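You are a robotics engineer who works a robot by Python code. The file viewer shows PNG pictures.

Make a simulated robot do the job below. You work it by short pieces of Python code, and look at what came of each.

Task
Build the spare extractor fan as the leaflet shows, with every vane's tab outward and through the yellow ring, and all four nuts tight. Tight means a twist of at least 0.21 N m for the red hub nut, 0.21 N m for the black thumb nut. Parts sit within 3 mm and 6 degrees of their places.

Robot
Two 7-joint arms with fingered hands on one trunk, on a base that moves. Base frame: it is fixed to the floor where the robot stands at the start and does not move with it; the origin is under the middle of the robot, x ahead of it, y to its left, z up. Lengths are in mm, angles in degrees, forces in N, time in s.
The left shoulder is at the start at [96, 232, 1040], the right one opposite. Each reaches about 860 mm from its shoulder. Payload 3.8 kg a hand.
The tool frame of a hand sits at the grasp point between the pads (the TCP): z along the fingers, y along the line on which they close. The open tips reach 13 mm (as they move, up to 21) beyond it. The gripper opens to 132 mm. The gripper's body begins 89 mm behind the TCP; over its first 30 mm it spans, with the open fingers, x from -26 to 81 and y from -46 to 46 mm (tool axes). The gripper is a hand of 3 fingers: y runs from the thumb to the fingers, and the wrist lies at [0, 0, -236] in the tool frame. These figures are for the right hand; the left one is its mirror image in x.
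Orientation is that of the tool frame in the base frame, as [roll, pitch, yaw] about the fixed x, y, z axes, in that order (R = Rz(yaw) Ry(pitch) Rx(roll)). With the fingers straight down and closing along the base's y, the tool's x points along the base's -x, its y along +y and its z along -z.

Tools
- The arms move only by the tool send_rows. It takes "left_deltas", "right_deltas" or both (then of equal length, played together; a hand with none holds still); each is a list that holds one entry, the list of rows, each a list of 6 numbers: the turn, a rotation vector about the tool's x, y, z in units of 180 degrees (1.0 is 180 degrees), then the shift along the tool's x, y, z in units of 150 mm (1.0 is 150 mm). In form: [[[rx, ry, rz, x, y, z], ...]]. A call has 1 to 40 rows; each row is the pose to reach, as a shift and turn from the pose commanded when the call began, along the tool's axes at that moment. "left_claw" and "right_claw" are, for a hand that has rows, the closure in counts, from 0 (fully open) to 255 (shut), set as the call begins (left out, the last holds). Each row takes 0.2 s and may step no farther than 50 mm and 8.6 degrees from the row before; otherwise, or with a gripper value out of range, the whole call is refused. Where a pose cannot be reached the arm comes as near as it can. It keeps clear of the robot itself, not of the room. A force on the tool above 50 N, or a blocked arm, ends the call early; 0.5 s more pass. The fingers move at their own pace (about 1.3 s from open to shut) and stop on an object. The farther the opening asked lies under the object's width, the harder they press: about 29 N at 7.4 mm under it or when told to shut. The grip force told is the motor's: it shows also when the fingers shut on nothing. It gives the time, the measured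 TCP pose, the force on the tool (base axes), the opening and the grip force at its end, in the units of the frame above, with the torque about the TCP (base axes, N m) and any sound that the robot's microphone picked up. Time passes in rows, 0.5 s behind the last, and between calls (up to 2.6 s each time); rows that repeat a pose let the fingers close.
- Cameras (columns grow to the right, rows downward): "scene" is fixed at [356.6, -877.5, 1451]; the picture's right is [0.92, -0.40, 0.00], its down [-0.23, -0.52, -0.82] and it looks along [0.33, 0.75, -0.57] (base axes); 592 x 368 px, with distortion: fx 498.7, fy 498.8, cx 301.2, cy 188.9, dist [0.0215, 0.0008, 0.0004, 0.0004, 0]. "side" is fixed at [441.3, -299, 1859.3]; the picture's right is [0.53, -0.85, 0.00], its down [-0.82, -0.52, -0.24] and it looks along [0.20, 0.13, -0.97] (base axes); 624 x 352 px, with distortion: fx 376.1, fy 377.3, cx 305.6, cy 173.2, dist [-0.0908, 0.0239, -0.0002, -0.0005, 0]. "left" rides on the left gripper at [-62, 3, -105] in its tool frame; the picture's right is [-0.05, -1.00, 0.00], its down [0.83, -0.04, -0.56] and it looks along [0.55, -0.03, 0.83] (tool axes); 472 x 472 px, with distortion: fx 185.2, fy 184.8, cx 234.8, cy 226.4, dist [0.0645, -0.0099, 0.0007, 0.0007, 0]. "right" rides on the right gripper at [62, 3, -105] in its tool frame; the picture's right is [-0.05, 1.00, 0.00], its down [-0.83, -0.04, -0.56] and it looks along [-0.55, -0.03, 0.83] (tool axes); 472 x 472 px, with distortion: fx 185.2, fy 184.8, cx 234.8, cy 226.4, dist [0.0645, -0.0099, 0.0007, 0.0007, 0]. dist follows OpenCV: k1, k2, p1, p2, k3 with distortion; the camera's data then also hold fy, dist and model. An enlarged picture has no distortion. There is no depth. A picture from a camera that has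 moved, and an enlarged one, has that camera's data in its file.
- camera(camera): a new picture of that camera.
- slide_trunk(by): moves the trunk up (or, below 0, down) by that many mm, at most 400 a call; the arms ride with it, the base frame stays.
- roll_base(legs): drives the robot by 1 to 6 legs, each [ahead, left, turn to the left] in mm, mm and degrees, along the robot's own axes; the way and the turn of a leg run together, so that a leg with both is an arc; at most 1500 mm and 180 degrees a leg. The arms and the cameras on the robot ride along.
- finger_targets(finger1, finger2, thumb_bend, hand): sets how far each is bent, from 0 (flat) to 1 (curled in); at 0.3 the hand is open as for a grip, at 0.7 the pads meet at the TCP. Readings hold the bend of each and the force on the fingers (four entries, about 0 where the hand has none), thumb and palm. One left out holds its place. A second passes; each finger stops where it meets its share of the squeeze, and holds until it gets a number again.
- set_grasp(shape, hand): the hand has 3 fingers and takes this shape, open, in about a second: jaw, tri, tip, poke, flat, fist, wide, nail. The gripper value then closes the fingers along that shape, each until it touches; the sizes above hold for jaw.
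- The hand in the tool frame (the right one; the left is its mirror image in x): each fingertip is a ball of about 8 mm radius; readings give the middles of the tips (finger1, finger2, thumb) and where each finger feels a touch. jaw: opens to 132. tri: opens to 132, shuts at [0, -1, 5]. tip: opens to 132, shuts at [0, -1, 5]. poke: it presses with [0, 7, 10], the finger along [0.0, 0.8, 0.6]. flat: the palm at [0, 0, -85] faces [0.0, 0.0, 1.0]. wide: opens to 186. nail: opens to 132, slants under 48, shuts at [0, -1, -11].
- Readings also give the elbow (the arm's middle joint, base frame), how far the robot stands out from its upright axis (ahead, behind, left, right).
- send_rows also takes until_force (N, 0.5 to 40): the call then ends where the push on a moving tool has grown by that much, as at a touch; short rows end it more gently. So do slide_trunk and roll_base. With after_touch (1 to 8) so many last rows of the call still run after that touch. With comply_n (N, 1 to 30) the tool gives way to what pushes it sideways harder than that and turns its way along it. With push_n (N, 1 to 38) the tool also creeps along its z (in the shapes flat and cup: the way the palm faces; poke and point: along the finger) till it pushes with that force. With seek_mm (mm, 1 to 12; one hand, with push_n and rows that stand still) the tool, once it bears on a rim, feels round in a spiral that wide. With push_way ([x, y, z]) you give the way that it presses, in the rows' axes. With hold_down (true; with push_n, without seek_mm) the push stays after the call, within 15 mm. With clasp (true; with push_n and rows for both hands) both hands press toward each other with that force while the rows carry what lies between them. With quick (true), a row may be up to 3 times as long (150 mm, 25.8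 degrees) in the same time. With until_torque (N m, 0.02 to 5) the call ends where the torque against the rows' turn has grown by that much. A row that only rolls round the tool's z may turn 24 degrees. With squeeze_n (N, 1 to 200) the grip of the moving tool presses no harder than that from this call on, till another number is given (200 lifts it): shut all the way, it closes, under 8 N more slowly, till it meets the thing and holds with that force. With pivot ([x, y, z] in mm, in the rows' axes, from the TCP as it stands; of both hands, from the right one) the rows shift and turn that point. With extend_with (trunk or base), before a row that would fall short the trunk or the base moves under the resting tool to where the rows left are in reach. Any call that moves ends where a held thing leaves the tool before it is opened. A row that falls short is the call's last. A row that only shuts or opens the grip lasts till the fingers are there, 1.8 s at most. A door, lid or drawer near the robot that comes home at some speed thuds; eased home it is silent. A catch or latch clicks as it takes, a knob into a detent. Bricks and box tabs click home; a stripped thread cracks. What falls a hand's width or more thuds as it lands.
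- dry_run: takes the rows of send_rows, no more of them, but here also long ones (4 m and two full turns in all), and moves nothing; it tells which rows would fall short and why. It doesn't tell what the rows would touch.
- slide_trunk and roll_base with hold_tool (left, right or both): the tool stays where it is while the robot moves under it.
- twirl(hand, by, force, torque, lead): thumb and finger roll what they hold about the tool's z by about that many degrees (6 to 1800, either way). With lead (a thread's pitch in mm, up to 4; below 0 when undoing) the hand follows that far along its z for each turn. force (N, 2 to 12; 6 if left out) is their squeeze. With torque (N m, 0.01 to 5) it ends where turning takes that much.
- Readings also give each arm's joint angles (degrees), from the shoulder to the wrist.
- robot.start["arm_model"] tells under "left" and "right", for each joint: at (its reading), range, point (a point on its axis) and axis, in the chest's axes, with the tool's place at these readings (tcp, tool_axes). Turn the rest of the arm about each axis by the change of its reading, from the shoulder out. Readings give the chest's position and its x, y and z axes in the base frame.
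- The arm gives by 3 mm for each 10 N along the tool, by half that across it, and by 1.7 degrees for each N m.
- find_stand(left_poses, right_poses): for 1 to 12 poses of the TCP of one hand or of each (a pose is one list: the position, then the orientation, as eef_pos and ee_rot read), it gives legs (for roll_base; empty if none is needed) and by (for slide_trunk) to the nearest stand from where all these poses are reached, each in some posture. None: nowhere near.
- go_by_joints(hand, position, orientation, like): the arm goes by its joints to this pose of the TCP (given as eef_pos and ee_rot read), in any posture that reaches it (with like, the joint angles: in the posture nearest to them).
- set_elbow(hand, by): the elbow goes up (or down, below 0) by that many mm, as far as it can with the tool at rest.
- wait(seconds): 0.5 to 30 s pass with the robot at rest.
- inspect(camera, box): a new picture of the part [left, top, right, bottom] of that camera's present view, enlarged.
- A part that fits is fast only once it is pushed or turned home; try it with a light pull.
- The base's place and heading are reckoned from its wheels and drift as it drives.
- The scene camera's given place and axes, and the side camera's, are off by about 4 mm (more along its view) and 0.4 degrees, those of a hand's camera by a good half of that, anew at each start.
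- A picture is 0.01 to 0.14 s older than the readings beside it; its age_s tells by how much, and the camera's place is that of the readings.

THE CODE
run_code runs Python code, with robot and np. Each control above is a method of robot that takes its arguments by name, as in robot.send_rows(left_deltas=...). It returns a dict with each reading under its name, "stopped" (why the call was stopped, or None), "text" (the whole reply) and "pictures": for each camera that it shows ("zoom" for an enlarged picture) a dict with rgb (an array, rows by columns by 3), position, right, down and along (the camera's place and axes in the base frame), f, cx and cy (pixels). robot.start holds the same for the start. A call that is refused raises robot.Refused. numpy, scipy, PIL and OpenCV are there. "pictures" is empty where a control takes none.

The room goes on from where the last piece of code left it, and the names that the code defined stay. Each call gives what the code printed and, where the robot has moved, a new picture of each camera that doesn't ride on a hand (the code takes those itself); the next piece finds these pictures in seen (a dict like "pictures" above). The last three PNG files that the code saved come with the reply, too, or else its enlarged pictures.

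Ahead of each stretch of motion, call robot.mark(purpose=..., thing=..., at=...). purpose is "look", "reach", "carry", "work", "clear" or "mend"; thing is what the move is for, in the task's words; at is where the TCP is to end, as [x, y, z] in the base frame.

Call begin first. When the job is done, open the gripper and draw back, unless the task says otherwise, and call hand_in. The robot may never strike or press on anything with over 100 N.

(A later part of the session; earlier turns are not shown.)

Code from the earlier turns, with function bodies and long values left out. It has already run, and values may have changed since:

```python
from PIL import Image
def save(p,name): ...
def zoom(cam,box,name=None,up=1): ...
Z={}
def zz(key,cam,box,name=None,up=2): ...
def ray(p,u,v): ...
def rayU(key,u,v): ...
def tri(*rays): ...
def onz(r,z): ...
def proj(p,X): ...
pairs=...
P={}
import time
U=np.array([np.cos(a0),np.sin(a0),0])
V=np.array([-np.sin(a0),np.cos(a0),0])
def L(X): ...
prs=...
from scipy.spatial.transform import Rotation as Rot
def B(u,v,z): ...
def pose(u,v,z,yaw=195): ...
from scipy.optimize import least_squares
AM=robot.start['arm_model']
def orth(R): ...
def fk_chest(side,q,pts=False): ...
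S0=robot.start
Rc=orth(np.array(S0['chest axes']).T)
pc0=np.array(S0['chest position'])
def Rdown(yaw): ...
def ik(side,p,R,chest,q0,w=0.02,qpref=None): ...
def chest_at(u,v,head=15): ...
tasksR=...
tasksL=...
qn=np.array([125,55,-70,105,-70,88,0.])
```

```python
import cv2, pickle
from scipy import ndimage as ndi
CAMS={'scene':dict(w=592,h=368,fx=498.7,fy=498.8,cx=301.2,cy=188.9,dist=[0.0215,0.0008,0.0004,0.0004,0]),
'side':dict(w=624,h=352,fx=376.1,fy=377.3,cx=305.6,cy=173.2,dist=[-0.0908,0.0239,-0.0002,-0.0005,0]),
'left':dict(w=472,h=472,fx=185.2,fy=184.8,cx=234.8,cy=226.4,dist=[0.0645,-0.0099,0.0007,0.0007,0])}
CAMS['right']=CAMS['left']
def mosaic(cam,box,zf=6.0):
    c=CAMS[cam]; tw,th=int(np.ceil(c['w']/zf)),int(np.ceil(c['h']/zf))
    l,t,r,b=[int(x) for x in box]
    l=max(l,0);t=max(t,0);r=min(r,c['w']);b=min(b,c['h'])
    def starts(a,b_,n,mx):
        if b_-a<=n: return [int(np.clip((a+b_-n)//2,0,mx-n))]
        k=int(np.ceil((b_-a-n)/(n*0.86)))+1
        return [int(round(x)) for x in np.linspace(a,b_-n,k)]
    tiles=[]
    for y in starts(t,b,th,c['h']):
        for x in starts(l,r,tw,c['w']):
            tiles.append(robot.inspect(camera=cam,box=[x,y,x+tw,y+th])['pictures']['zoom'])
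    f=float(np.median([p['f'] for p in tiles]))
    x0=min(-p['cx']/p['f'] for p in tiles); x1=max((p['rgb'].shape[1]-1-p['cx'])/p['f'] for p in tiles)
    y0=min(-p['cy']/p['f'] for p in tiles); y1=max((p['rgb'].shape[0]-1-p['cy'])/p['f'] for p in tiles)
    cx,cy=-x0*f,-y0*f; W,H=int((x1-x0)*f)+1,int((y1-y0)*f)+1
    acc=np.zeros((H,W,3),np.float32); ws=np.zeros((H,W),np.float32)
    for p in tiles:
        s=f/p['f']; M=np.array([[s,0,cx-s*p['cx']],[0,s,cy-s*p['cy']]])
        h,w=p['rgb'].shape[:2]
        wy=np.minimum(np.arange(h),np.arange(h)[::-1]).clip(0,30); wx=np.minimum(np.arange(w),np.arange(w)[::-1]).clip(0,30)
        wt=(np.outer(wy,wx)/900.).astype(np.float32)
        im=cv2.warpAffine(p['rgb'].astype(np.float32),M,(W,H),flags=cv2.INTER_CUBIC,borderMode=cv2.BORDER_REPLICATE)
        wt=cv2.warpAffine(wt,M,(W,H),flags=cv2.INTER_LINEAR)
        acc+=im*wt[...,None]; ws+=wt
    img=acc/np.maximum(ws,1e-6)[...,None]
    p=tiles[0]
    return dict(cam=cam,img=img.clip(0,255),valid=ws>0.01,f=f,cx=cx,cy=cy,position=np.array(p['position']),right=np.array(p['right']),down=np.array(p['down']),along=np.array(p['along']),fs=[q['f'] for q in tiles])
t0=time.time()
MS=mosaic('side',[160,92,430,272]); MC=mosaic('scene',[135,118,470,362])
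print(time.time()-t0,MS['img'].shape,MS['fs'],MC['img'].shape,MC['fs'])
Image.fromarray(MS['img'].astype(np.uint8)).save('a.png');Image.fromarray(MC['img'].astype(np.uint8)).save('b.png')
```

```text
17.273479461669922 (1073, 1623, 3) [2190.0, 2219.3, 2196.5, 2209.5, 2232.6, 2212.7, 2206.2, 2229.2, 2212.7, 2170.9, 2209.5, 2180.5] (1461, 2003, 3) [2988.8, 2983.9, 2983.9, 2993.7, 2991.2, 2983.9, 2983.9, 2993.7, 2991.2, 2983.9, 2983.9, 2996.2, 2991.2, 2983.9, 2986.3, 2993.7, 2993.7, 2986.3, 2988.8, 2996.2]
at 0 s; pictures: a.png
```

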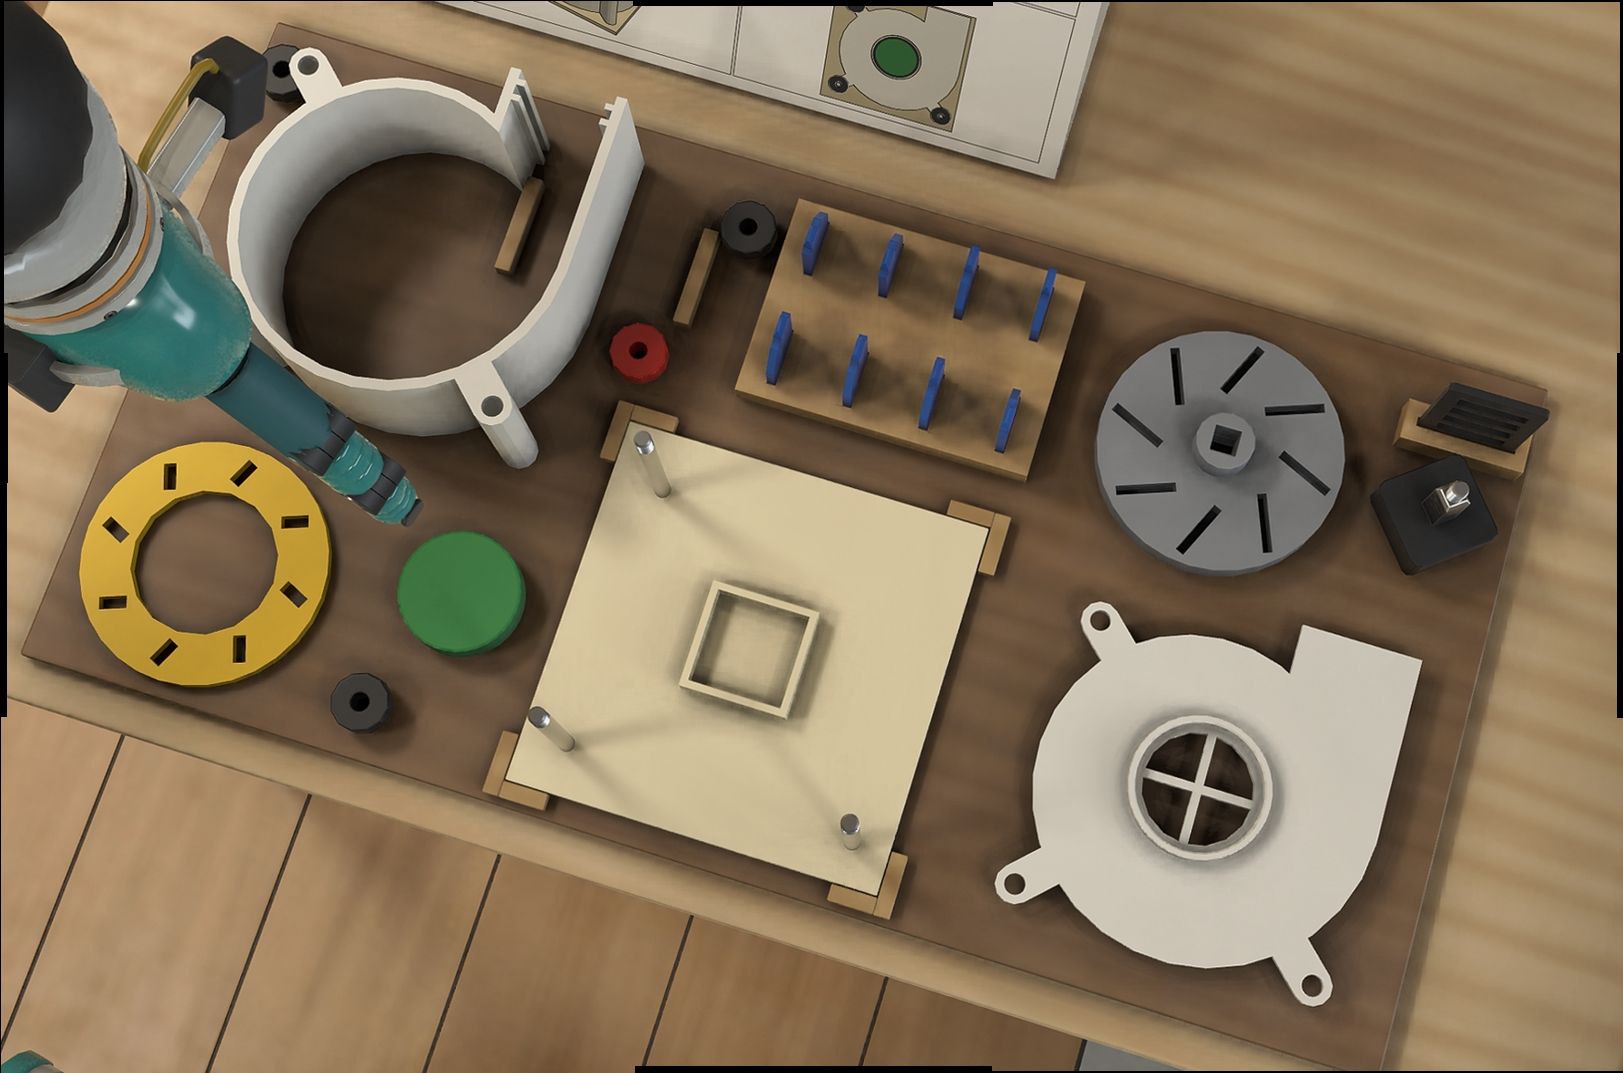

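```python
Rl=np.array([U,V,[0,0,1.]])   # base->layout rotation (nominal)
def camW0(v):
    R=orth(np.array([v['right'],v['down'],v['along']]))@Rl.T
    return R,L(v['position'])
def pert(Rt,d):
    R,t=Rt; return Rot.from_rotvec(np.radians(d[:3])).as_matrix()@R, t+np.asarray(d[3:6])
def prj(v,Rt,X):
    Y=(np.asarray(X,float)-Rt[1])@Rt[0].T
    return np.stack([v['cx']+v['f']*Y[...,0]/Y[...,2],v['cy']+v['f']*Y[...,1]/Y[...,2]],-1)
def vray(v,Rt,x,y):
    d=Rt[0].T@np.array([(x-v['cx'])/v['f'],(y-v['cy'])/v['f'],1]); return Rt[1].copy(),d/np.linalg.norm(d)
def seg(a,b,n=8,m=0.12):
    a=np.asarray(a,float);b=np.asarray(b,float); s=np.linspace(m,1-m,n)[:,None]
    d=(b-a)/np.linalg.norm(b-a); return a+(b-a)*s,np.tile(d,(n,1))
def circ(c,r,n=24,a0=0,a1=360):
    a=np.radians(a0+(a1-a0)*(np.arange(n)+.5)/n); z=np.zeros(n)
    return np.asarray(c,float)+r*np.stack([np.cos(a),np.sin(a),z],1),np.stack([-np.sin(a),np.cos(a),z],1)
def cat(*fs): return np.concatenate([f[0] for f in fs]),np.concatenate([f[1] for f in fs])
def e2(a): a=np.radians(a); return np.array([np.cos(a),np.sin(a),0.])
def rect(c,hx,hy,ang=0,n=6,m=0.15,sides=(0,1,2,3)):
    c=np.asarray(c,float); x=e2(ang)*hx; y=e2(ang+90)*hy
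    q=[c+x-y,c+x+y,c-x+y,c-x-y]   # sides: +x,+y,-x,-y
    return cat(*[seg(q[i],q[(i+1)%4],n,m) for i in sides])
def sil(c,r,z0,z1,cp,n=8):
    d=np.array([c[0]-cp[0],c[1]-cp[1],0.]); d/=np.linalg.norm(d); w=np.array([-d[1],d[0],0])*r
    a=np.array([c[0],c[1],z0]);b=np.array([c[0],c[1],z1])
    return cat(seg(a+w,b+w,n,0),seg(a-w,b-w,n,0))
def xf(f,R,t): return f[0]@R.T+t,f[1]@R.T
def edge_search(v,xy,nrm,rad,sig=0.9,gam=1.0):
    st=0.25; s=np.arange(-rad-3,rad+3+st,st); tg=np.stack([-nrm[:,1],nrm[:,0]],1)
    prof=0
    for k in (-1.5,-0.5,0.5,1.5):
        Pp=xy[:,None,:]+nrm[:,None,:]*s[None,:,None]+k*tg[:,None,:]
        prof=prof+cv2.remap(v['img'],Pp[...,0].astype(np.float32),Pp[...,1].astype(np.float32),cv2.INTER_CUBIC,borderMode=cv2.BORDER_REPLICATE)/4
    g=np.linalg.norm(ndi.gaussian_filter1d(prof,sig/st,axis=1,order=1),axis=2)/st
    ismax=np.zeros_like(g,bool); ismax[:,1:-1]=(g[:,1:-1]>=g[:,:-2])&(g[:,1:-1]>g[:,2:]); ismax&=(np.abs(s)<=rad)[None]
    sc=np.sqrt(g)*np.exp(-0.5*(s/(rad*0.8))**2)[None]*ismax
    i=sc.argmax(1).clip(1,len(s)-2); j=np.arange(len(i))
    a,b,c=g[j,i-1],g[j,i],g[j,i+1]; off=s[i]+st*0.5*(a-c)/np.minimum(a-2*b+c,-1e-6)
    H,W=v['img'].shape[:2]; xi=xy[:,0].round().astype(int); yi=xy[:,1].round().astype(int)
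    ins=(xi>3)&(xi<W-4)&(yi>3)&(yi<H-4); ins&=v['valid'][yi.clip(0,H-1),xi.clip(0,W-1)]
    return off,b*(sc.max(1)>0)*ins
def fit(prm,free,views,camf,featf,rads=(6,4,3,2,2),prior=None,gmin=2.0,scale=0.5,verbose=True,extra=None):
    prm=dict(prm); prior=prior or {}
    for rad in rads:
        obs=[]
        for v in views:
            Rt=camf(prm,v); X,T=featf(prm,v,Rt[1]); xy=prj(v,Rt,X); t2=prj(v,Rt,X+0.1*T)-xy
            t2/=np.linalg.norm(t2,axis=1)[:,None]+1e-12; n=np.stack([-t2[:,1],t2[:,0]],1)
            off,g=edge_search(v,xy,n,rad); ok=g>gmin
            obs.append((xy+n*off[:,None],n,ok))
        def res(x):
            p=dict(prm); p.update(zip(free,x)); out=[]
            for v,(q,n,ok) in zip(views,obs):
                Rt=camf(p,v); X,_=featf(p,v,Rt[1]); out.append((((prj(v,Rt,X)-q)*n).sum(1))[ok]*v.get('w',1.0))
            r=np.concatenate(out); sc=max(scale,rad/4)
            r=np.sign(r)*sc*np.sqrt(np.log1p((r/sc)**2))
            pr=[(p[k]-m)/s for k,(m,s) in prior.items() if k in free]
            if extra: pr=np.r_[pr,extra(p)]
            return np.r_[r,pr]
        r=least_squares(res,[prm[k] for k in free],x_scale='jac',max_nfev=15)
        prm.update(zip(free,[float(x) for x in r.x]))
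    st=[]
    for v,(q,n,ok) in zip(views,obs):
        Rt=camf(prm,v); X,_=featf(prm,v,Rt[1]); e=((prj(v,Rt,X)-q)*n).sum(1)
        st.append((v['cam'],int(ok.sum()),len(ok),round(float(np.median(np.abs(e[ok]))),2) if ok.any() else None))
    try: sd=np.sqrt(np.diag(np.linalg.inv(r.jac.T@r.jac)))*0.5
    except Exception: sd=np.zeros(len(free))
    prm['_sd']=dict(zip(free,sd))
    if verbose: print(st); print(' '.join(f'{k}={prm[k]:.2f}({s:.2f})' for k,s in zip(free,sd)))
    return prm
def show(v,Rt,X,name,box=None,up=2,pad=25,col=(255,0,0),gam=1.0):
    xy=prj(v,Rt,X) if X is not None else np.zeros((0,2)); H,W=v['img'].shape[:2]
    if box is None: box=[xy[:,0].min()-pad,xy[:,1].min()-pad,xy[:,0].max()+pad,xy[:,1].max()+pad]
    l,t,r,b=int(max(box[0],0)),int(max(box[1],0)),int(min(box[2],W)),int(min(box[3],H))
    if up is None: up=min(1300/(r-l),1000/(b-t))
    im=255*(v['img'][t:b,l:r]/255)**gam
    im=np.ascontiguousarray(cv2.resize(im,None,fx=up,fy=up,interpolation=cv2.INTER_CUBIC).clip(0,255).astype(np.uint8))
    for x,y in xy:
        if np.isfinite(x+y) and abs(x)+abs(y)<1e5: cv2.circle(im,(int(((x-l+.5)*up-.5)*16),int(((y-t+.5)*up-.5)*16)),20,col,-1,cv2.LINE_AA,4)
    if name: Image.fromarray(im).save(name)
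    show.last=(l,t,up); return im
# point bundle first
pts={k:(('sb',)+a,('cb',)+b) for k,(a,b) in pairs.items()}
pts.update({k:v for k,v in prs.items() if not k.startswith(('slot','y'))})
keys=list(pts); base={'side':camW0(MS),'scene':camW0(MC)}
def zpx(o): p=Z[o[0]]; return p,np.array([(o[1]+.5)/2-.5,(o[2]+.5)/2-.5])
def res(x):
    cs={'side':pert(base['side'],x[:6]),'scene':pert(base['scene'],x[6:12])}; X=x[12:].reshape(-1,3); out=[]
    D=dict(zip(keys,X))
    for k in keys:
        for cam,o in zip(('side','scene'),pts[k]):
            p,q=zpx(o); out+=list((prj(p,cs[cam],D[k])-q)/0.7)
    for k,t in {'pFL':(90,90,0),'pFR':(90,-90,0),'pNR':(-90,-90,0),'pNL':(-90,90,0)}.items(): out+=list((D[k]-t)/0.2)
    for a in 'ABC': out+=list((D[a+'t']-D[a+'b'])[:2]/0.4)+[D[a+'b'][2]/0.5]
    out+=[(D['hA'][2]-D['hC'][2])/.3,(D['hOutRb'][2]-D['matFR'][2])/.3,(D['gh_NRb'][2]-D['matFR'][2])/.3,(D['rackNRb'][2]-D['matFR'][2])/.3,(D['nut1'][2]-D['nut2'][2])/.3,(D['cB'][2]-D['cO2'][2])/.3]
    out+=list(x[:12]/np.tile([.6,.6,.6,6,6,6],2))
    return np.array(out)
r=least_squares(res,np.r_[np.zeros(12),np.concatenate([L(P[k]) for k in keys])],loss='soft_l1')
print(r.x[:12],r.cost); PW=dict(zip(keys,r.x[12:].reshape(-1,3)))
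for k in keys: print(k,PW[k],end='; ')
CW={'side':pert(base['side'],r.x[:6]),'scene':pert(base['scene'],r.x[6:12])}
def zr(key,x,y):
    p=Z[key]; cam='side' if key[0]=='s' else 'scene'; return vray(p,CW[cam],(x+.5)/2-.5,(y+.5)/2-.5)
print()
for a,b in [((362,157),(336,154)),((502,151),(532,131))]: pass
ys=[(362,157),(502,151),(599,244),(596,382),(494,486),(350,492),(253,397),(258,258)]; yc=[(336,154),(532,131),(675,186),(684,291),(546,388),(336,414),(190,352),(193,244)]
for sft in (0,1,-1):
    print(sft,[ (np.round(tri(zr('sy',*ys[i]),zr('cy',*yc[(i+sft)%8]))[0],1),tri(zr('sy',*ys[i]),zr('cy',*yc[(i+sft)%8]))[1][0]) for i in range(8)])
```

```text
[-0.12 -0.    0.   -0.29 -1.41 -0.49 -0.05  0.2   0.31  1.08  0.06 -1.41] 12.032640764581625
pFL [90.04 89.97 -0.02]; pFR [ 89.98 -89.98  -0.03]; pNR [-89.99 -90.01  -0.01]; pNL [-90.04  90.02   0.02]; At [61.73 64.23 94.11]; Bt [-66.55  67.86  94.38]; Ct [-70.7  -72.04  94.39]; Ab [61.78 64.24  0.14]; Bb [-66.63  68.07   0.12]; Cb [-70.66 -72.03  -0.04]; sFL [25.64 25.99  9.64]; sFR [ 26.1  -25.71   9.62]; sNR [-25.74 -25.89   8.94]; sNL [-26.02  25.87   9.58]; nutB [-77.02 165.34   9.22]; green [-14.28 137.67  10.2 ]; disc_hub [ 157.9  -185.12   24.56]; hole1 [ 164.   -178.75   24.04]; hole2 [ 164.21 -191.12   24.4 ]; hole3 [ 151.99 -191.09   24.32]; hole4 [ 151.94 -178.86   24.1 ]; shaft_top [ 157.03 -289.62   57.31]; gr_TL [ 199.8  -272.87   70.05]; gr_TR [ 199.24 -316.44   70.83]; gr_BL [ 197.13 -271.46    9.56]; gr_BR [ 196.38 -319.11   10.81]; gh_NR [ 188.06 -325.18   10.3 ]; gh_NRb [ 189.27 -325.35   -5.46]; matFR [ 237.95 -330.49   -5.6 ]; red [122.58  96.3    9.04]; nut2 [198.86  65.34   8.76]; rackNL [118.2   45.98   6.93]; rackNR [ 118.62 -100.38    6.68]; rackFR [ 220.52 -100.38    6.72]; rackNRb [ 119.02 -100.13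   -5.6 ]; hA [192.58 276.02  71.77]; hC [ 61.73 138.18  71.78]; hOutR [220.47 128.37  71.27]; hOutRb [219.56 126.92  -5.67]; cA [  61.21 -152.59    8.45]; cB [ -67.2  -148.28    7.87]; cC [ -71.21 -288.72    8.14]; cX [  -0.95 -216.9     7.55]; cO1 [  87.37 -243.77    7.89]; cO2 [  87.34 -301.04    7.84]; nut1 [-77.01 165.08   8.69]; 
0 [(array([-17.9, 297.5,   2. ]), 17.71), (array([ -3.3, 255.9,  20.7]), 11.73), (array([ -7.9, 217.8,  27.9]), 0.58), (array([-28.4, 203.5,  20.5]), 12.66), (array([-53.7, 222.3,   0.5]), 17.66), (array([-69.2, 266.8, -22.3]), 11.78), (array([-65.2, 308.4, -31.5]), 1.53), (array([-43.6, 320.6, -20.5]), 13.8)]
1 [(array([ -0.9, 292.6,  -0.9]), 0.1), (array([ 11. , 259.4,  -0.8]), 0.11), (array([ -4.3, 227.3,  -0.6]), 0.01), (array([-37.5, 215.6,  -0.9]), 0.07), (array([-69.7, 230.3,  -0.6]), 0.1), (array([-81.5, 263.8,  -0.7]), 0.02), (array([-66.4, 295.8,  -0.8]), 0.09), (array([-32.9, 307.9,  -1. ]), 0.02)]
-1 [(array([-29.2, 307.2, -14.1]), 31.72), (array([-20.4, 258.8,  25.9]), 28.67), (array([-21. , 215.4,  47.7]), 10.53), (array([-31.2, 194.9,  47.5]), 12.88), (array([-45. , 208.1,  24.6]), 29.84), (array([-53.4, 256.2, -18.1]), 30.14), (array([-51.9, 312.6, -55.1]), 10.84), (array([-41.7, 334.1, -52.5]), 15.71)]
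at 0 s; pictures: none, as the robot has not moved
```

```python
for sft in (0,1,-1,2):
    so=[(286,121),(456,122),(581,239),(588,405),(468,523),(294,521),(169,402),(166,235)]
    co=[(241,138),(413,119),(579,186),(641,304),(555,413),(366,438),(194,360),(148,236)]
    print(sft,[(np.round(tri(zr('sr',*so[i]),zr('cr',*co[(i+sft)%8]))[0],1),tri(zr('sr',*so[i]),zr('cr',*co[(i+sft)%8]))[1][0]) for i in (0,2,4,6)])
print('slot',onz(zr('sr',286,121),8.5),onz(zr('sr',296,233),8.5))
# motor top corners
for px in [(688,385),(848,331),(922,482),(752,556)]: print('mot',onz(zr('sr',*px),18))
for px in [(655,425),(872,448),(868,602),(645,568)]: print('motc',onz(zr('cr',*px),18))
print('motbot',onz(zr('cr',850,676),-5.7),onz(zr('cr',636,642),-5.7))
# vanes: near foot and far foot
for px in [(325,355),(436,308),(438,441),(550,391),(555,530),(668,478),(680,624),(794,570),(540,259),(643,213),(652,339),(759,291),(772,424),(880,373),(897,512),(1005,460)]:
    print('vf',onz(zr('cv',*px),6.8),end=' ')
print()
for px in [(316,143),(346,150),(283,341),(251,333)]: print('strip',onz(zr('sv',*px),2),end=' ')
print(tri(zr('sv',283,341),zr('cv',253,233)))
print('hB',onz(zr('ch',174,190),71.8))
```

```text
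0 [(array([ 180.4, -140.5,   13.5]), 19.84), (array([ 176.8, -221.2,   47.6]), 2.76), (array([ 131.8, -231.4,    9.6]), 19.78), (array([ 137. , -145.2,  -35.8]), 1.76)]
1 [(array([ 200.1, -150.9,    8.2]), 0.25), (array([ 192.2, -227.4,    9.1]), 0.04), (array([ 116. , -219.2,    7.8]), 0.03), (array([ 123.8, -142.8,    7.7]), 0.1)]
-1 [(array([ 175. , -135.6,   -9.8]), 33.72), (array([ 154.2, -209.9,   75.8]), 17.19), (array([ 131.8, -235.7,   41.4]), 30.68), (array([ 160.9, -156.8,  -70.2]), 19.27)]
2 [(array([ 224.6, -162.3,  -21.8]), 16.46), (array([ 191.1, -223.7,  -20.7]), 12.44), (array([  94.3, -207.7,   39.6]), 15.04), (array([ 127.1, -149. ,   35. ]), 12.6)]
slot [ 200.2  -150.99    8.5 ] [ 173.37 -160.83    8.5 ]
mot [ 161.5  -259.75   18.  ]
mot [ 185.78 -293.16   18.  ]
mot [ 154.8  -318.62   18.  ]
mot [ 125.43 -284.31   18.  ]
motc [ 157.72 -260.78   18.  ]
motc [ 187.84 -293.21   18.  ]
motc [ 152.65 -321.04   18.  ]
motc [ 124.93 -287.36   18.  ]
motbot [ 154.69 -319.34   -5.7 ] [ 127.72 -286.25   -5.7 ]
vf [125.78  29.28   6.8 ] vf [154.88  28.22   6.8 ] vf [125.76  -9.12   6.8 ] vf [154.99  -9.99   6.8 ] vf [125.74 -46.99   6.8 ] vf [154.86 -47.98   6.8 ] vf [125.95 -85.24   6.8 ] vf [154.93 -86.38   6.8 ] vf [184.07  28.65   6.8 ] vf [213.18  28.33   6.8 ] vf [183.87  -9.01   6.8 ] vf [213.48  -9.8    6.8 ] vf [183.83 -47.32   6.8 ] vf [213.62 -47.96   6.8 ] vf [183.91 -85.22   6.8 ] vf [213.22 -86.13   6.8 ] 
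strip [193.6   86.43   2.  ] strip [194.03  79.01   2.  ] strip [143.95  78.31   2.  ] strip [143.6   86.19   2.  ] (array([143.15,  77.92,   4.42]), [0.11, 0.11])
hB [ 64.17 278.53  71.8 ]
at 0 s; pictures: none, as the robot has not moved
```

```python
def Rz(a): return Rot.from_euler('z',a,degrees=True).as_matrix()
def f_plate(p,cp,posts=True,socket=True):
    fs=[rect([0,0,0],90,90,0,14,0.17)]
    if socket:
        fs+=[rect([p['sx'],p['sy'],p['sh']],p['so'],p['so'],0,6),rect([p['sx'],p['sy'],p['sh']],p['si'],p['si'],0,6)]
    if posts:
        for a in 'ABC':
            c=[p[a+'x'],p[a+'y']]
            fs+=[sil(c,p['pr'],8,p['ph']-14,cp,8),circ(c+[p['ph']],p['ptr'],8)]
    return cat(*fs)
def f_disc_local(p,hub=True,slots=range(8),rim=True):
    fs=[circ([0,0,0],p['dR'],32)] if rim else []
    for k in slots:
        fs.append(rect(e2(45*k)*p['dsr'],p['dsl'],p['dsw'],45*k+p['dsa'],5,0.15,(1,3)))
        fs.append(rect(e2(45*k)*p['dsr'],p['dsl'],p['dsw'],45*k+p['dsa'],1,0.5,(0,2)))
    if hub: fs+=[circ([0,0,p['dhh']],p['dhr'],16),rect([0,0,p['dhh']],p['dq'],p['dq'],0,3,0.25)]
    return cat(*fs)
def f_ring_local(p,inner=True):
    fs=[circ([0,0,0],p['yR'],32)]
    if inner: fs.append(circ([0,0,0],p['yr'],16))
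    for k in range(8):
        c=e2(45*k)*p['dsr']+e2(45*k+p['dsa'])*p['yso']
        fs+=[rect(c,p['ysl'],p['ysw'],45*k+p['dsa'],3,0.25,(1,3)),rect(c,p['ysl'],p['ysw'],45*k+p['dsa'],1,0.5,(0,2))]
    return cat(*fs)
def f_holes(p,r,n=12,which='ABC'): return cat(*[circ([p[a+'x'],p[a+'y'],0],r,n) for a in which])
def f_cover_local(p):
    return cat(f_holes(p,p['chr']),circ([0,0,p['cch']],p['cco'],24),circ([0,0,p['cch']],p['cci'],24),seg([p['cou'],-30,0],[p['cou'],-82,0],6),seg([85,p['cov'],0],[20,p['cov'],0],6))
def f_all(p,v,cp):
    fs=[f_plate(p,cp),xf(f_disc_local(p),Rz(p['dyaw']),[p['dx'],p['dy'],p['dz']]),xf(f_ring_local(p),Rz(p['yyaw']),[p['yx'],p['yy'],p['yz']]),
        xf(f_cover_local(p),Rz(p['cyaw']),[p['cx'],p['cy'],p['cz']]),xf(f_holes(p,p['hhr'],12,'AC' if v['cam']=='side' else 'ABC'),Rz(p['hyaw']),[p['hx'],p['hy'],p['hz']]),
        rect([p['rx'],p['ry'],p['rz']],p['rhx'],p['rhy'],p['ryaw'],10,0.1,(2,3)),rect([p['rx'],p['ry'],p['rz']],p['rhx'],p['rhy'],p['ryaw'],10,0.1,(0,1)),
        circ([p['gx'],p['gy'],p['gz']],p['gR'],20)]
    for n in ('red','n1','n2'): fs.append(circ([p[n+'x'],p[n+'y'],p[n+'z']],p['nhr'],12))
    return cat(*fs)
G=dict(sx=0,sy=0,sh=9.5,so=26,si=22.8,Ax=61.8,Ay=64.2,Bx=-66.6,By=68,Cx=-70.7,Cy=-72,pr=4,ph=94.4,ptr=3,
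 dR=59,dsr=41,dsl=14.3,dsw=2.3,dsa=-25,dhh=16,dhr=14,dq=6.1,dyaw=0.3,dx=158.1,dy=-185.1,dz=8.2,
 yR=58,yr=34,yso=5.8,ysl=6.3,ysw=2.7,yyaw=0,yx=-35.3,yy=261.6,yz=-0.8,
 chr=4.6,cch=7,cco=32,cci=28.5,cou=88,cov=-84,cyaw=0,cx=-0.6,cy=-216.7,cz=8,
 hhr=4.6,hyaw=-1.0,hx=131,hy=210,hz=71.8,rx=169.4,ry=-27.2,rz=6.8,rhx=51,rhy=73.2,ryaw=0,gx=-14.3,gy=137.7,gz=10.2,gR=27,
 redx=122.6,redy=96.3,redz=9,n1x=-77,n1y=165.1,n1z=8.7,n2x=198.9,n2y=65.3,n2z=8.8,nhr=4)
# housing pose from holes
A_=np.array([[G[a+'x'],G[a+'y']] for a in 'ABC']); B_=np.array([[192.58,276.02],[64.17,278.53],[61.73,138.18]])
a_=A_-A_.mean(0);b_=B_-B_.mean(0); th=np.degrees(np.arctan2((a_[:,0]*b_[:,1]-a_[:,1]*b_[:,0]).sum(),(a_*b_).sum())); t_=B_.mean(0)-Rz(th)[:2,:2]@A_.mean(0); print(th,t_)
G.update(hyaw=th,hx=t_[0],hy=t_[1])
for c in ('side','scene'):
    for i in range(6): G[f'{c}{i}']=0.
def camfix(p,v): return pert(CW[v['cam']],np.array([p[f"{v['cam']}{i}"] for i in range(6)]))
show(MS,camfix(G,MS),f_all(G,MS,CW['side'][1])[0],'a.png',up=0.9)
show(MC,camfix(G,MC),f_all(G,MC,CW['scene'][1])[0],'b.png',up=0.8)
```

```text
0.6671635377099019 [131.56 211.14]
at 0 s; pictures: a.png, b.png
```

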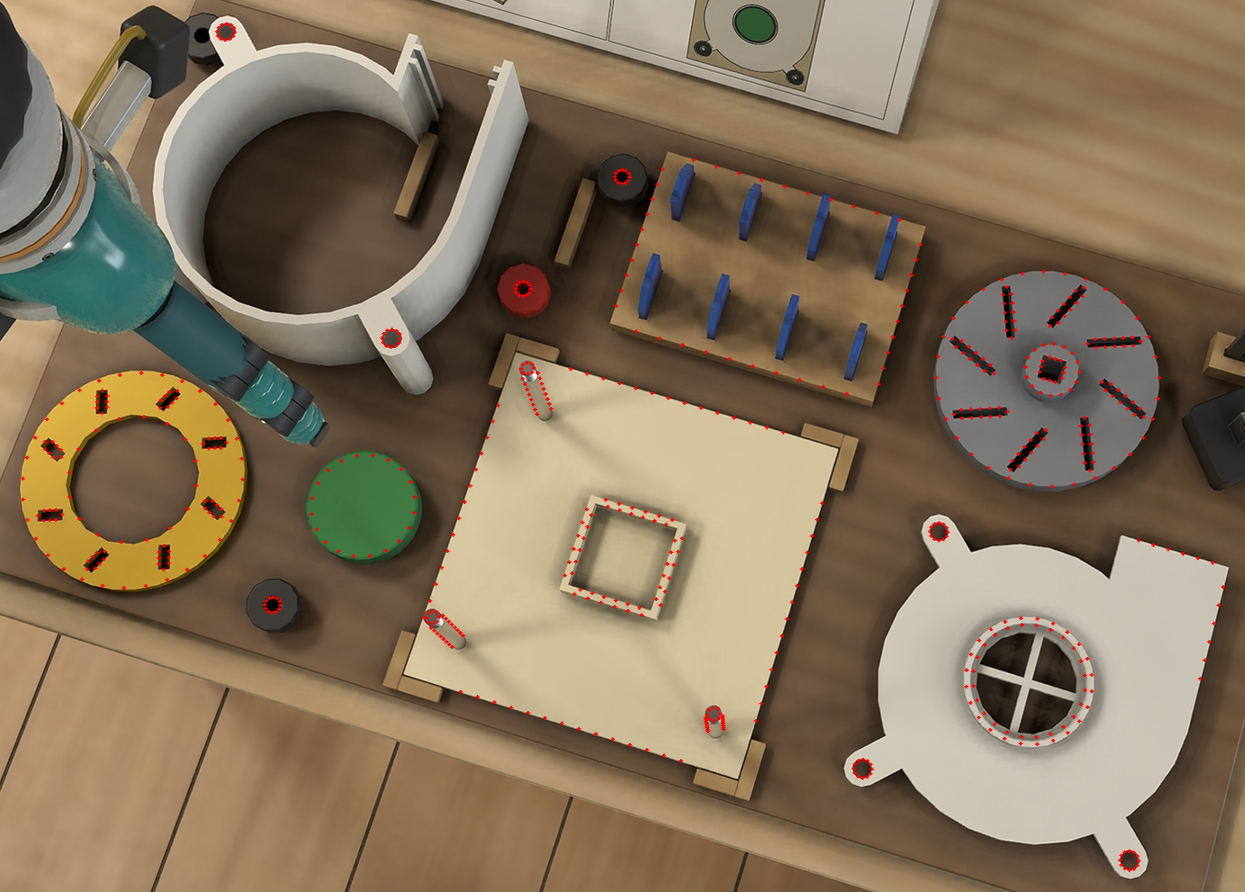

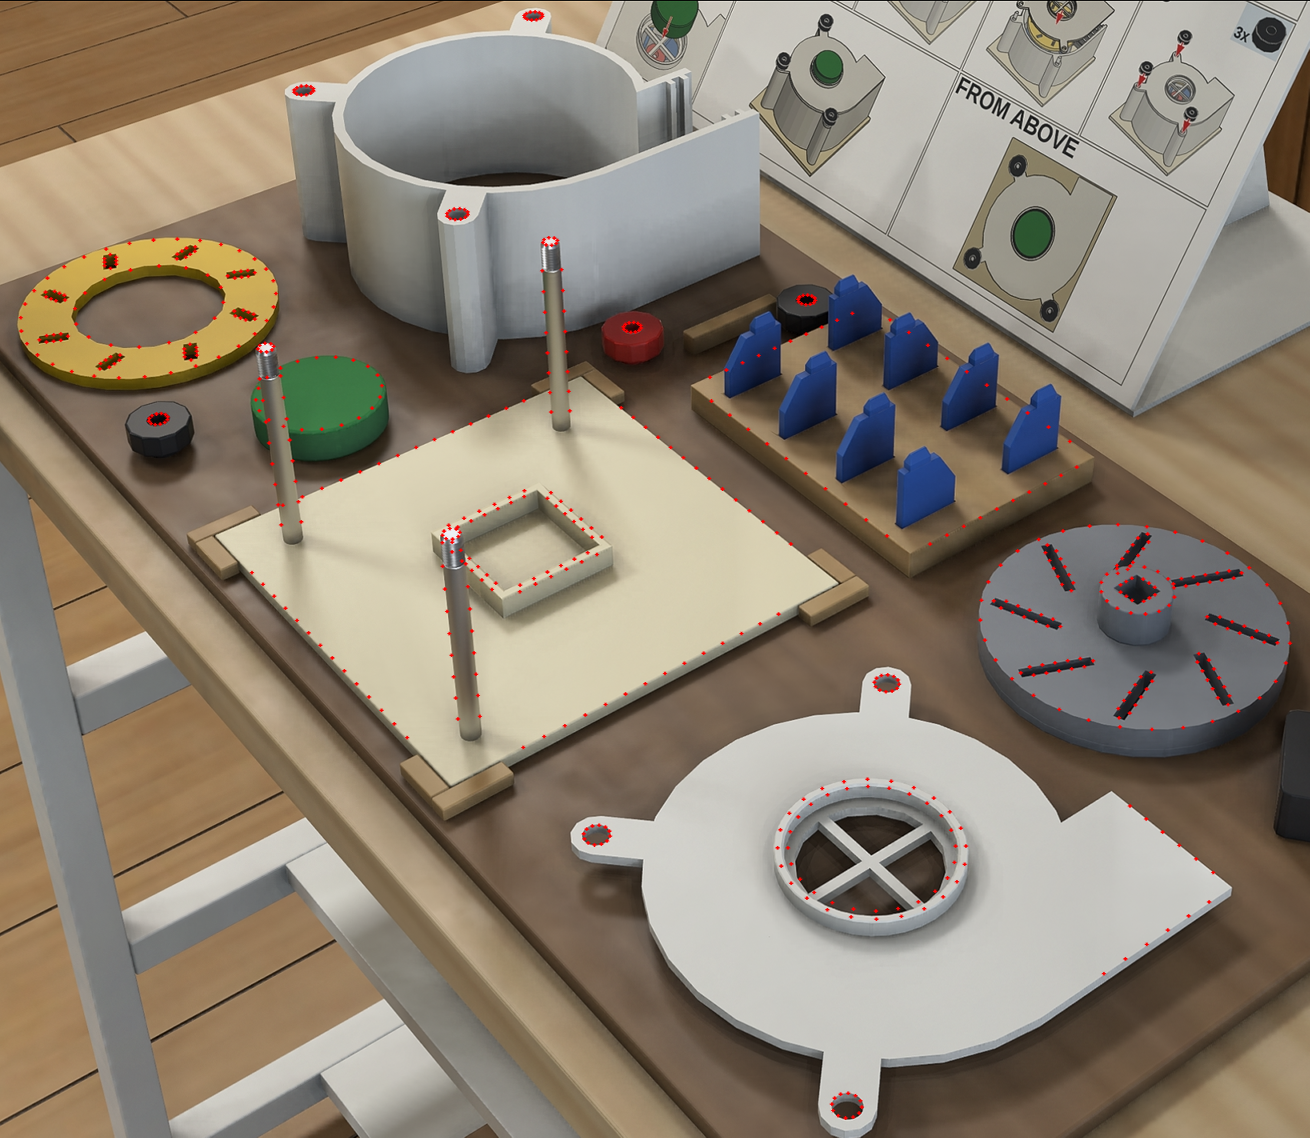

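```python
G['gR']=28.5;G['cci']=29.3
free=[k for k in G if not k.startswith('_')]
pri={f'{c}{i}':(0,[.5,.5,.5,6,6,6][i]) for c in ('side','scene') for i in range(6)}
t0=time.time()
G=fit(G,free,[MS,MC],camfix,f_all,rads=(4,3,2,1.5),prior=pri)
print(time.time()-t0)
```

```text
[('side', 647, 660, 0.1), ('scene', 657, 672, 0.09)]
sx=-0.00(0.06) sy=0.23(0.08) sh=9.99(0.10) so=25.76(0.04) si=22.57(0.05) Ax=62.16(0.07) Ay=64.12(0.08) Bx=-65.95(0.07) By=68.17(0.08) Cx=-70.01(0.07) Cy=-71.98(0.07) pr=3.96(0.02) ph=94.35(0.09) ptr=2.98(0.04) dR=58.81(0.03) dsr=41.05(0.04) dsl=14.26(0.04) dsw=2.20(0.02) dsa=-25.02(0.14) dhh=15.99(0.06) dhr=13.75(0.05) dq=6.22(0.04) dyaw=0.39(0.05) dx=157.87(0.13) dy=-184.61(0.12) dz=8.20(0.11) yR=58.78(0.04) yr=34.30(0.04) yso=5.47(0.06) ysl=6.43(0.04) ysw=2.93(0.03) yyaw=0.09(0.06) yx=-35.11(0.16) yy=260.56(0.13) yz=0.29(0.12) chr=4.80(0.02) cch=6.49(0.09) cco=32.85(0.03) cci=29.54(0.03) cou=88.23(0.09) cov=-84.12(0.08) cyaw=0.01(0.03) cx=-0.83(0.13) cy=-216.40(0.08) cz=8.10(0.12) hhr=4.85(0.04) hyaw=0.65(0.03) hx=130.79(0.15) hy=209.94(0.15) hz=72.39(0.12) rx=169.07(0.10) ry=-27.17(0.12) rz=7.37(0.12) rhx=50.97(0.05) rhy=73.10(0.05) ryaw=-0.01(0.06) gx=-13.91(0.11) gy=138.11(0.12) gz=9.59(0.15) gR=28.83(0.05) redx=122.45(0.13) redy=95.75(0.15) redz=9.56(0.17) n1x=-76.66(0.14) n1y=164.41(0.16) n1z=9.52(0.17) n2x=198.11(0.14) n2y=64.69(0.18) n2z=9.51(0.17) nhr=4.37(0.03) side0=0.04(0.04) side1=0.08(0.03) side2=-0.01(0.03) side3=1.58(0.68) side4=-1.16(0.60) side5=-2.55(0.36) scene0=-0.04(0.02) scene1=0.04(0.03) scene2=-0.06(0.02) scene3=1.62(0.44) scene4=0.74(0.32) scene5=-1.87(0.37)
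16.98435115814209
at 0 s; pictures: none, as the robot has not moved
```

```python
CW1={c:camfix(G,{'cam':c}) for c in ('side','scene')}
def camF(p,v): return v['Rt'] if 'Rt' in v else CW1[v['cam']]
def boxpts(c,h): return np.array([[c[0]+a*h[0],c[1]+b*h[1],c[2]+d*h[2]] for a in(-1,1) for b in(-1,1) for d in(-1,1)])
def showbox(v,c,h,name,X=None,gam=1.0,up=None):
    Rt=camF(None,v); xy=prj(v,Rt,boxpts(c,h)); show(v,Rt,X,name,box=[*xy.min(0),*xy.max(0)],up=up,gam=gam); return show.last
def pk(v,last,x,y): l,t,up=last; return vray(v,camF(None,v),(x+.5)/up-.5+l,(y+.5)/up-.5+t)
def onplane(r,n,d0): o,d=r; n=np.asarray(n,float); return o+d*(d0-n@o)/(n@d)
la=showbox(MC,(140,-65,25),(16,22,20),'a.png',gam=0.7)
lb=showbox(MC,(175,-293,32),(30,30,38),'b.png',gam=0.5)
lc=showbox(MS,(175,-293,32),(40,35,38),'c.png',gam=0.5)
```

```text
at 0 s; pictures: a.png, b.png, c.png
```

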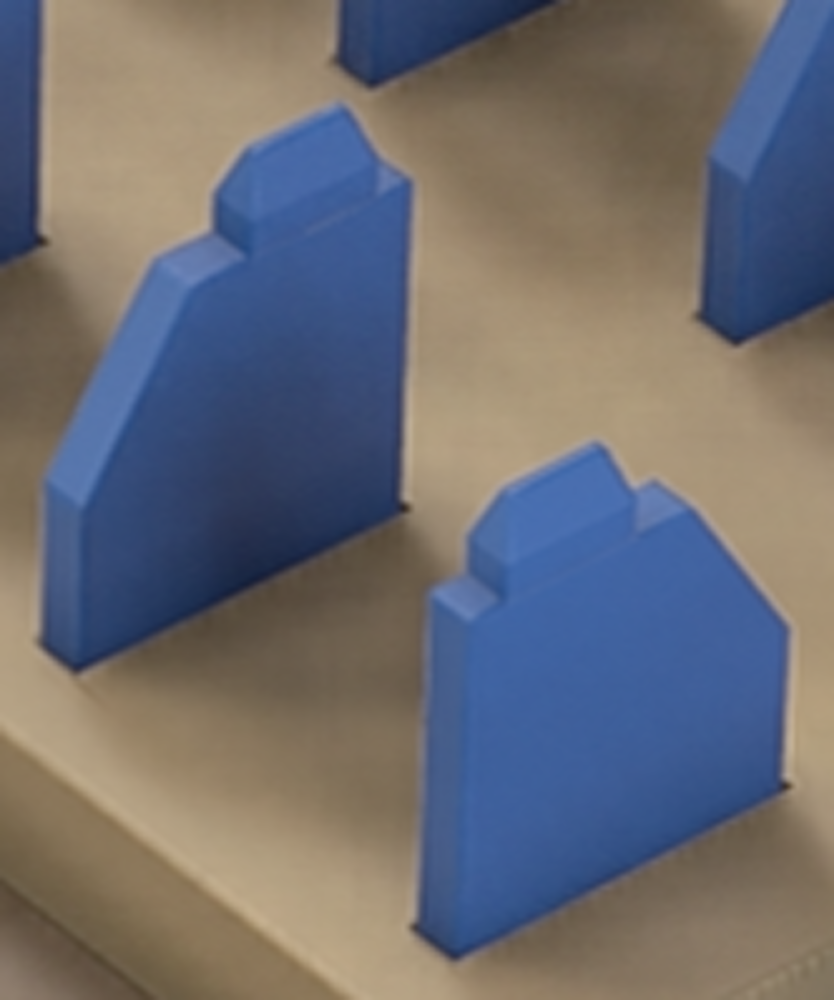

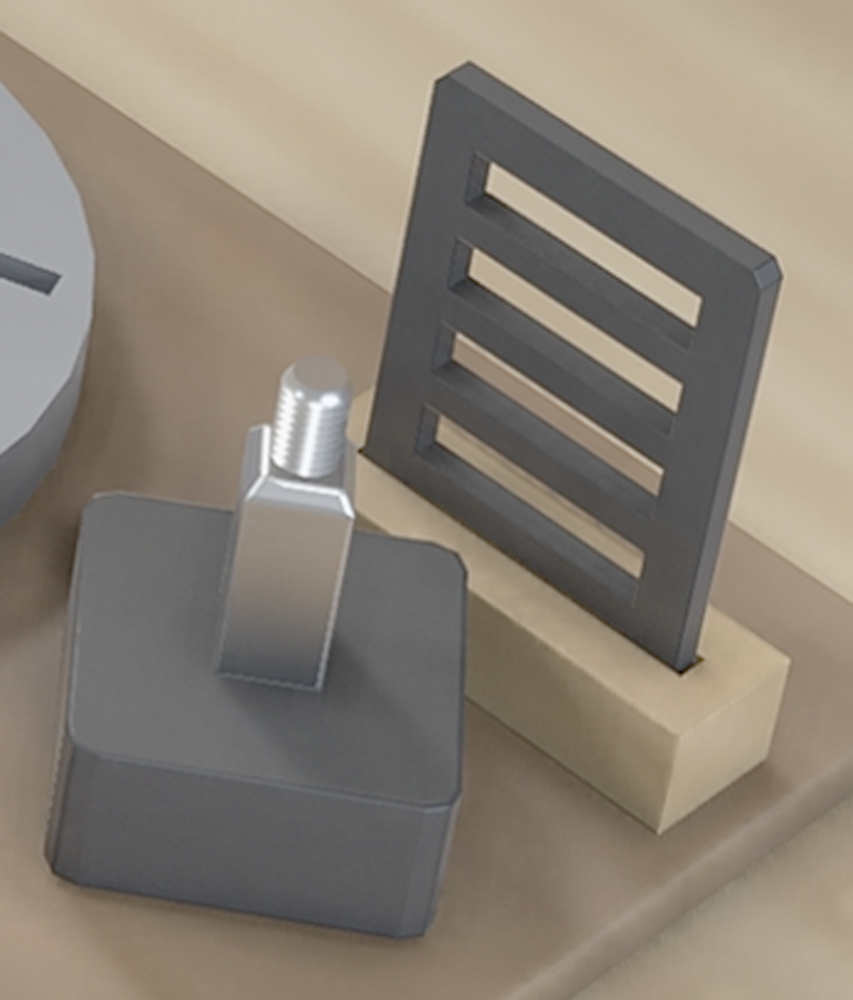

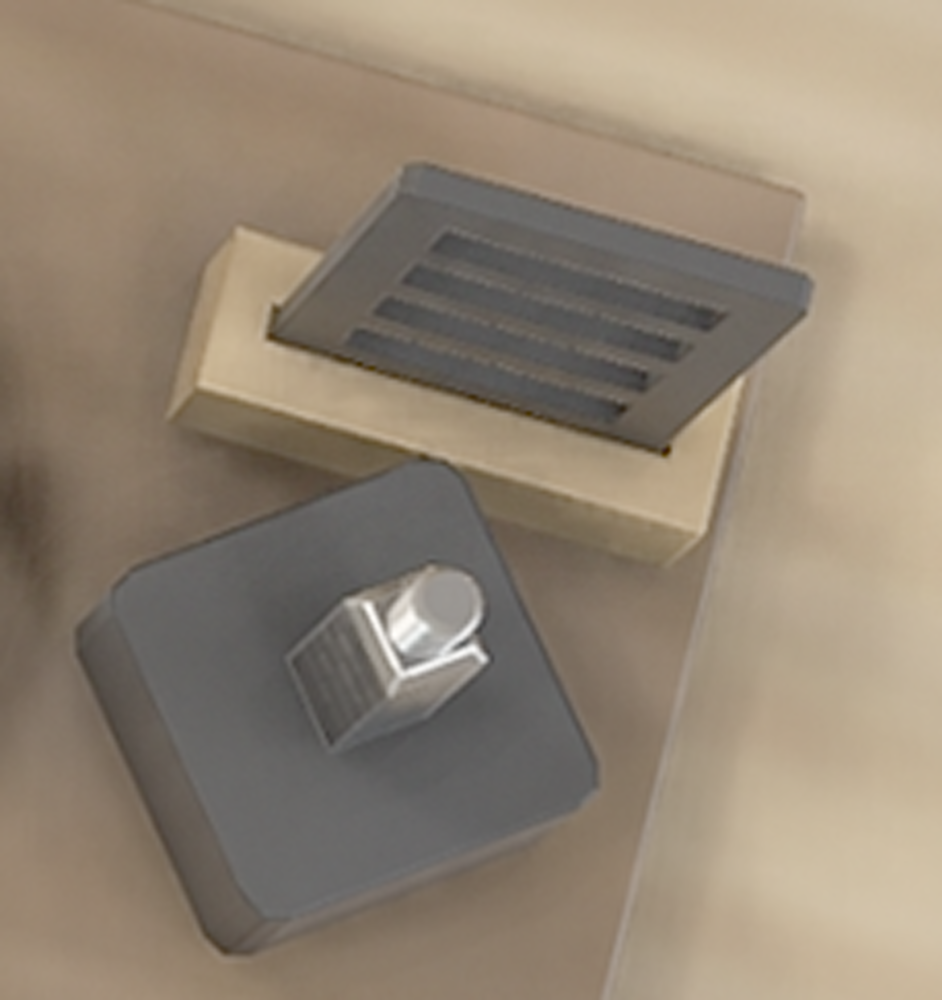

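```python
print(onz(pk(MC,la,458,958),7.37),onz(pk(MC,la,784,787),7.37),onz(pk(MC,la,420,928),7.37))
vf=onz(pk(MC,la,458,958),7.37)[1]
for px in [(458,956),(470,621),(508,601),(508,566),(634,506),(634,535),(688,507),(790,629),(784,785)]: print(onplane(pk(MC,la,*px),[0,1,0],vf),end=' ')
print()
for px in [(510,492),(604,447)]: print(onplane(pk(MC,la,*px),[0,1,0],vf+1.4),end=' ')
print('\nmotor')
print('shaft top',tri(pk(MC,lb,317,381),pk(MS,lc,449,601)))
print('shaft base',tri(pk(MC,lb,218,672),pk(MS,lc,333,753)))
print('sq top',tri(pk(MC,lb,251,500),pk(MS,lc,393,697)),tri(pk(MC,lb,351,515),pk(MS,lc,487,658)),tri(pk(MC,lb,262,484),pk(MS,lc,402,672)))
print('thread base',onplane(pk(MC,lb,305,476),e2(38),e2(38)@np.array([156.7,-289,0])-4))
print('gr',tri(pk(MC,lb,437,81),pk(MS,lc,400,190)),tri(pk(MC,lb,762,290),pk(MS,lc,806,312)),tri(pk(MC,lb,679,672),pk(MS,lc,662,452)),tri(pk(MC,lb,366,452),pk(MS,lc,276,337)))
print('holder',tri(pk(MC,lb,672,735),pk(MS,lc,704,535)),tri(pk(MC,lb,658,833),pk(MS,lc,667,567)))
def f_motor_local(p,cp=None):
    return cat(rect([0,0,p['mh']],p['mw'],p['mw'],0,8,0.15),circ([0,0,p['mth']],p['mtr'],10))
G.update(mx=156.5,my=-289.2,mz=-5,mh=24,mw=22,mth=62,mtr=3,myaw=38)
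def ff(p,v,cp): return xf(f_motor_local(p),Rz(p['myaw']),[p['mx'],p['my'],p['mz']])
G=fit(G,['mx','my','myaw','mh','mw','mth'],[MS,MC],camF,ff,rads=(5,3,2,1.5),gmin=0.7)
showbox(MC,(160,-293,25),(30,30,30),'a.png',X=ff(G,MC,None)[0],gam=0.5);showbox(MS,(160,-293,25),(30,30,30),'b.png',X=ff(G,MC,None)[0],gam=0.5)
```

```text
[126.03 -86.39   7.37] [154.21 -86.2    7.37] [126.11 -82.57   7.37]
[126.02 -86.39   7.54] [125.91 -86.39  34.71] [129.08 -86.39  34.79] [128.96 -86.39  37.63] [139.55 -86.39  37.38] [139.67 -86.39  35.01] [144.24 -86.39  35.09] [153.79 -86.39  20.68] [154.02 -86.39   7.75] 
[130.15 -84.99  42.09] [138.03 -84.99  41.95] 
motor
shaft top (array([ 156.93, -289.31,   57.16]), [0.08, 0.08])
shaft base (array([ 148.81, -288.61,   16.53]), [0.2, 0.2])
sq top (array([ 149.04, -288.69,   43.18]), [0.15, 0.15]) (array([ 156.17, -297.4 ,   43.28]), [0.13, 0.13]) (array([ 151.46, -288.53,   44.23]), [0.24, 0.24])
thread base [ 153.93 -291.95   46.44]
gr (array([ 197.08, -271.28,   67.85]), [0.18, 0.18]) (array([ 196.76, -317.  ,   68.  ]), [0.04, 0.04]) (array([ 196.66, -317.63,    9.73]), [0.16, 0.16]) (array([ 196.55, -271.58,   10.51]), [0.01, 0.01])
holder (array([ 187.82, -324.05,   10.33]), [0.34, 0.34]) (array([ 188.42, -324.43,   -5.65]), [0.03, 0.03])
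[('side', 41, 42, 0.22), ('scene', 30, 42, 0.56)]
mx=156.55(0.08) my=-288.90(0.05) myaw=37.71(0.20) mh=23.01(0.12) mw=22.04(0.04) mth=62.57(0.12)
at 0 s; pictures: a.png, b.png
```

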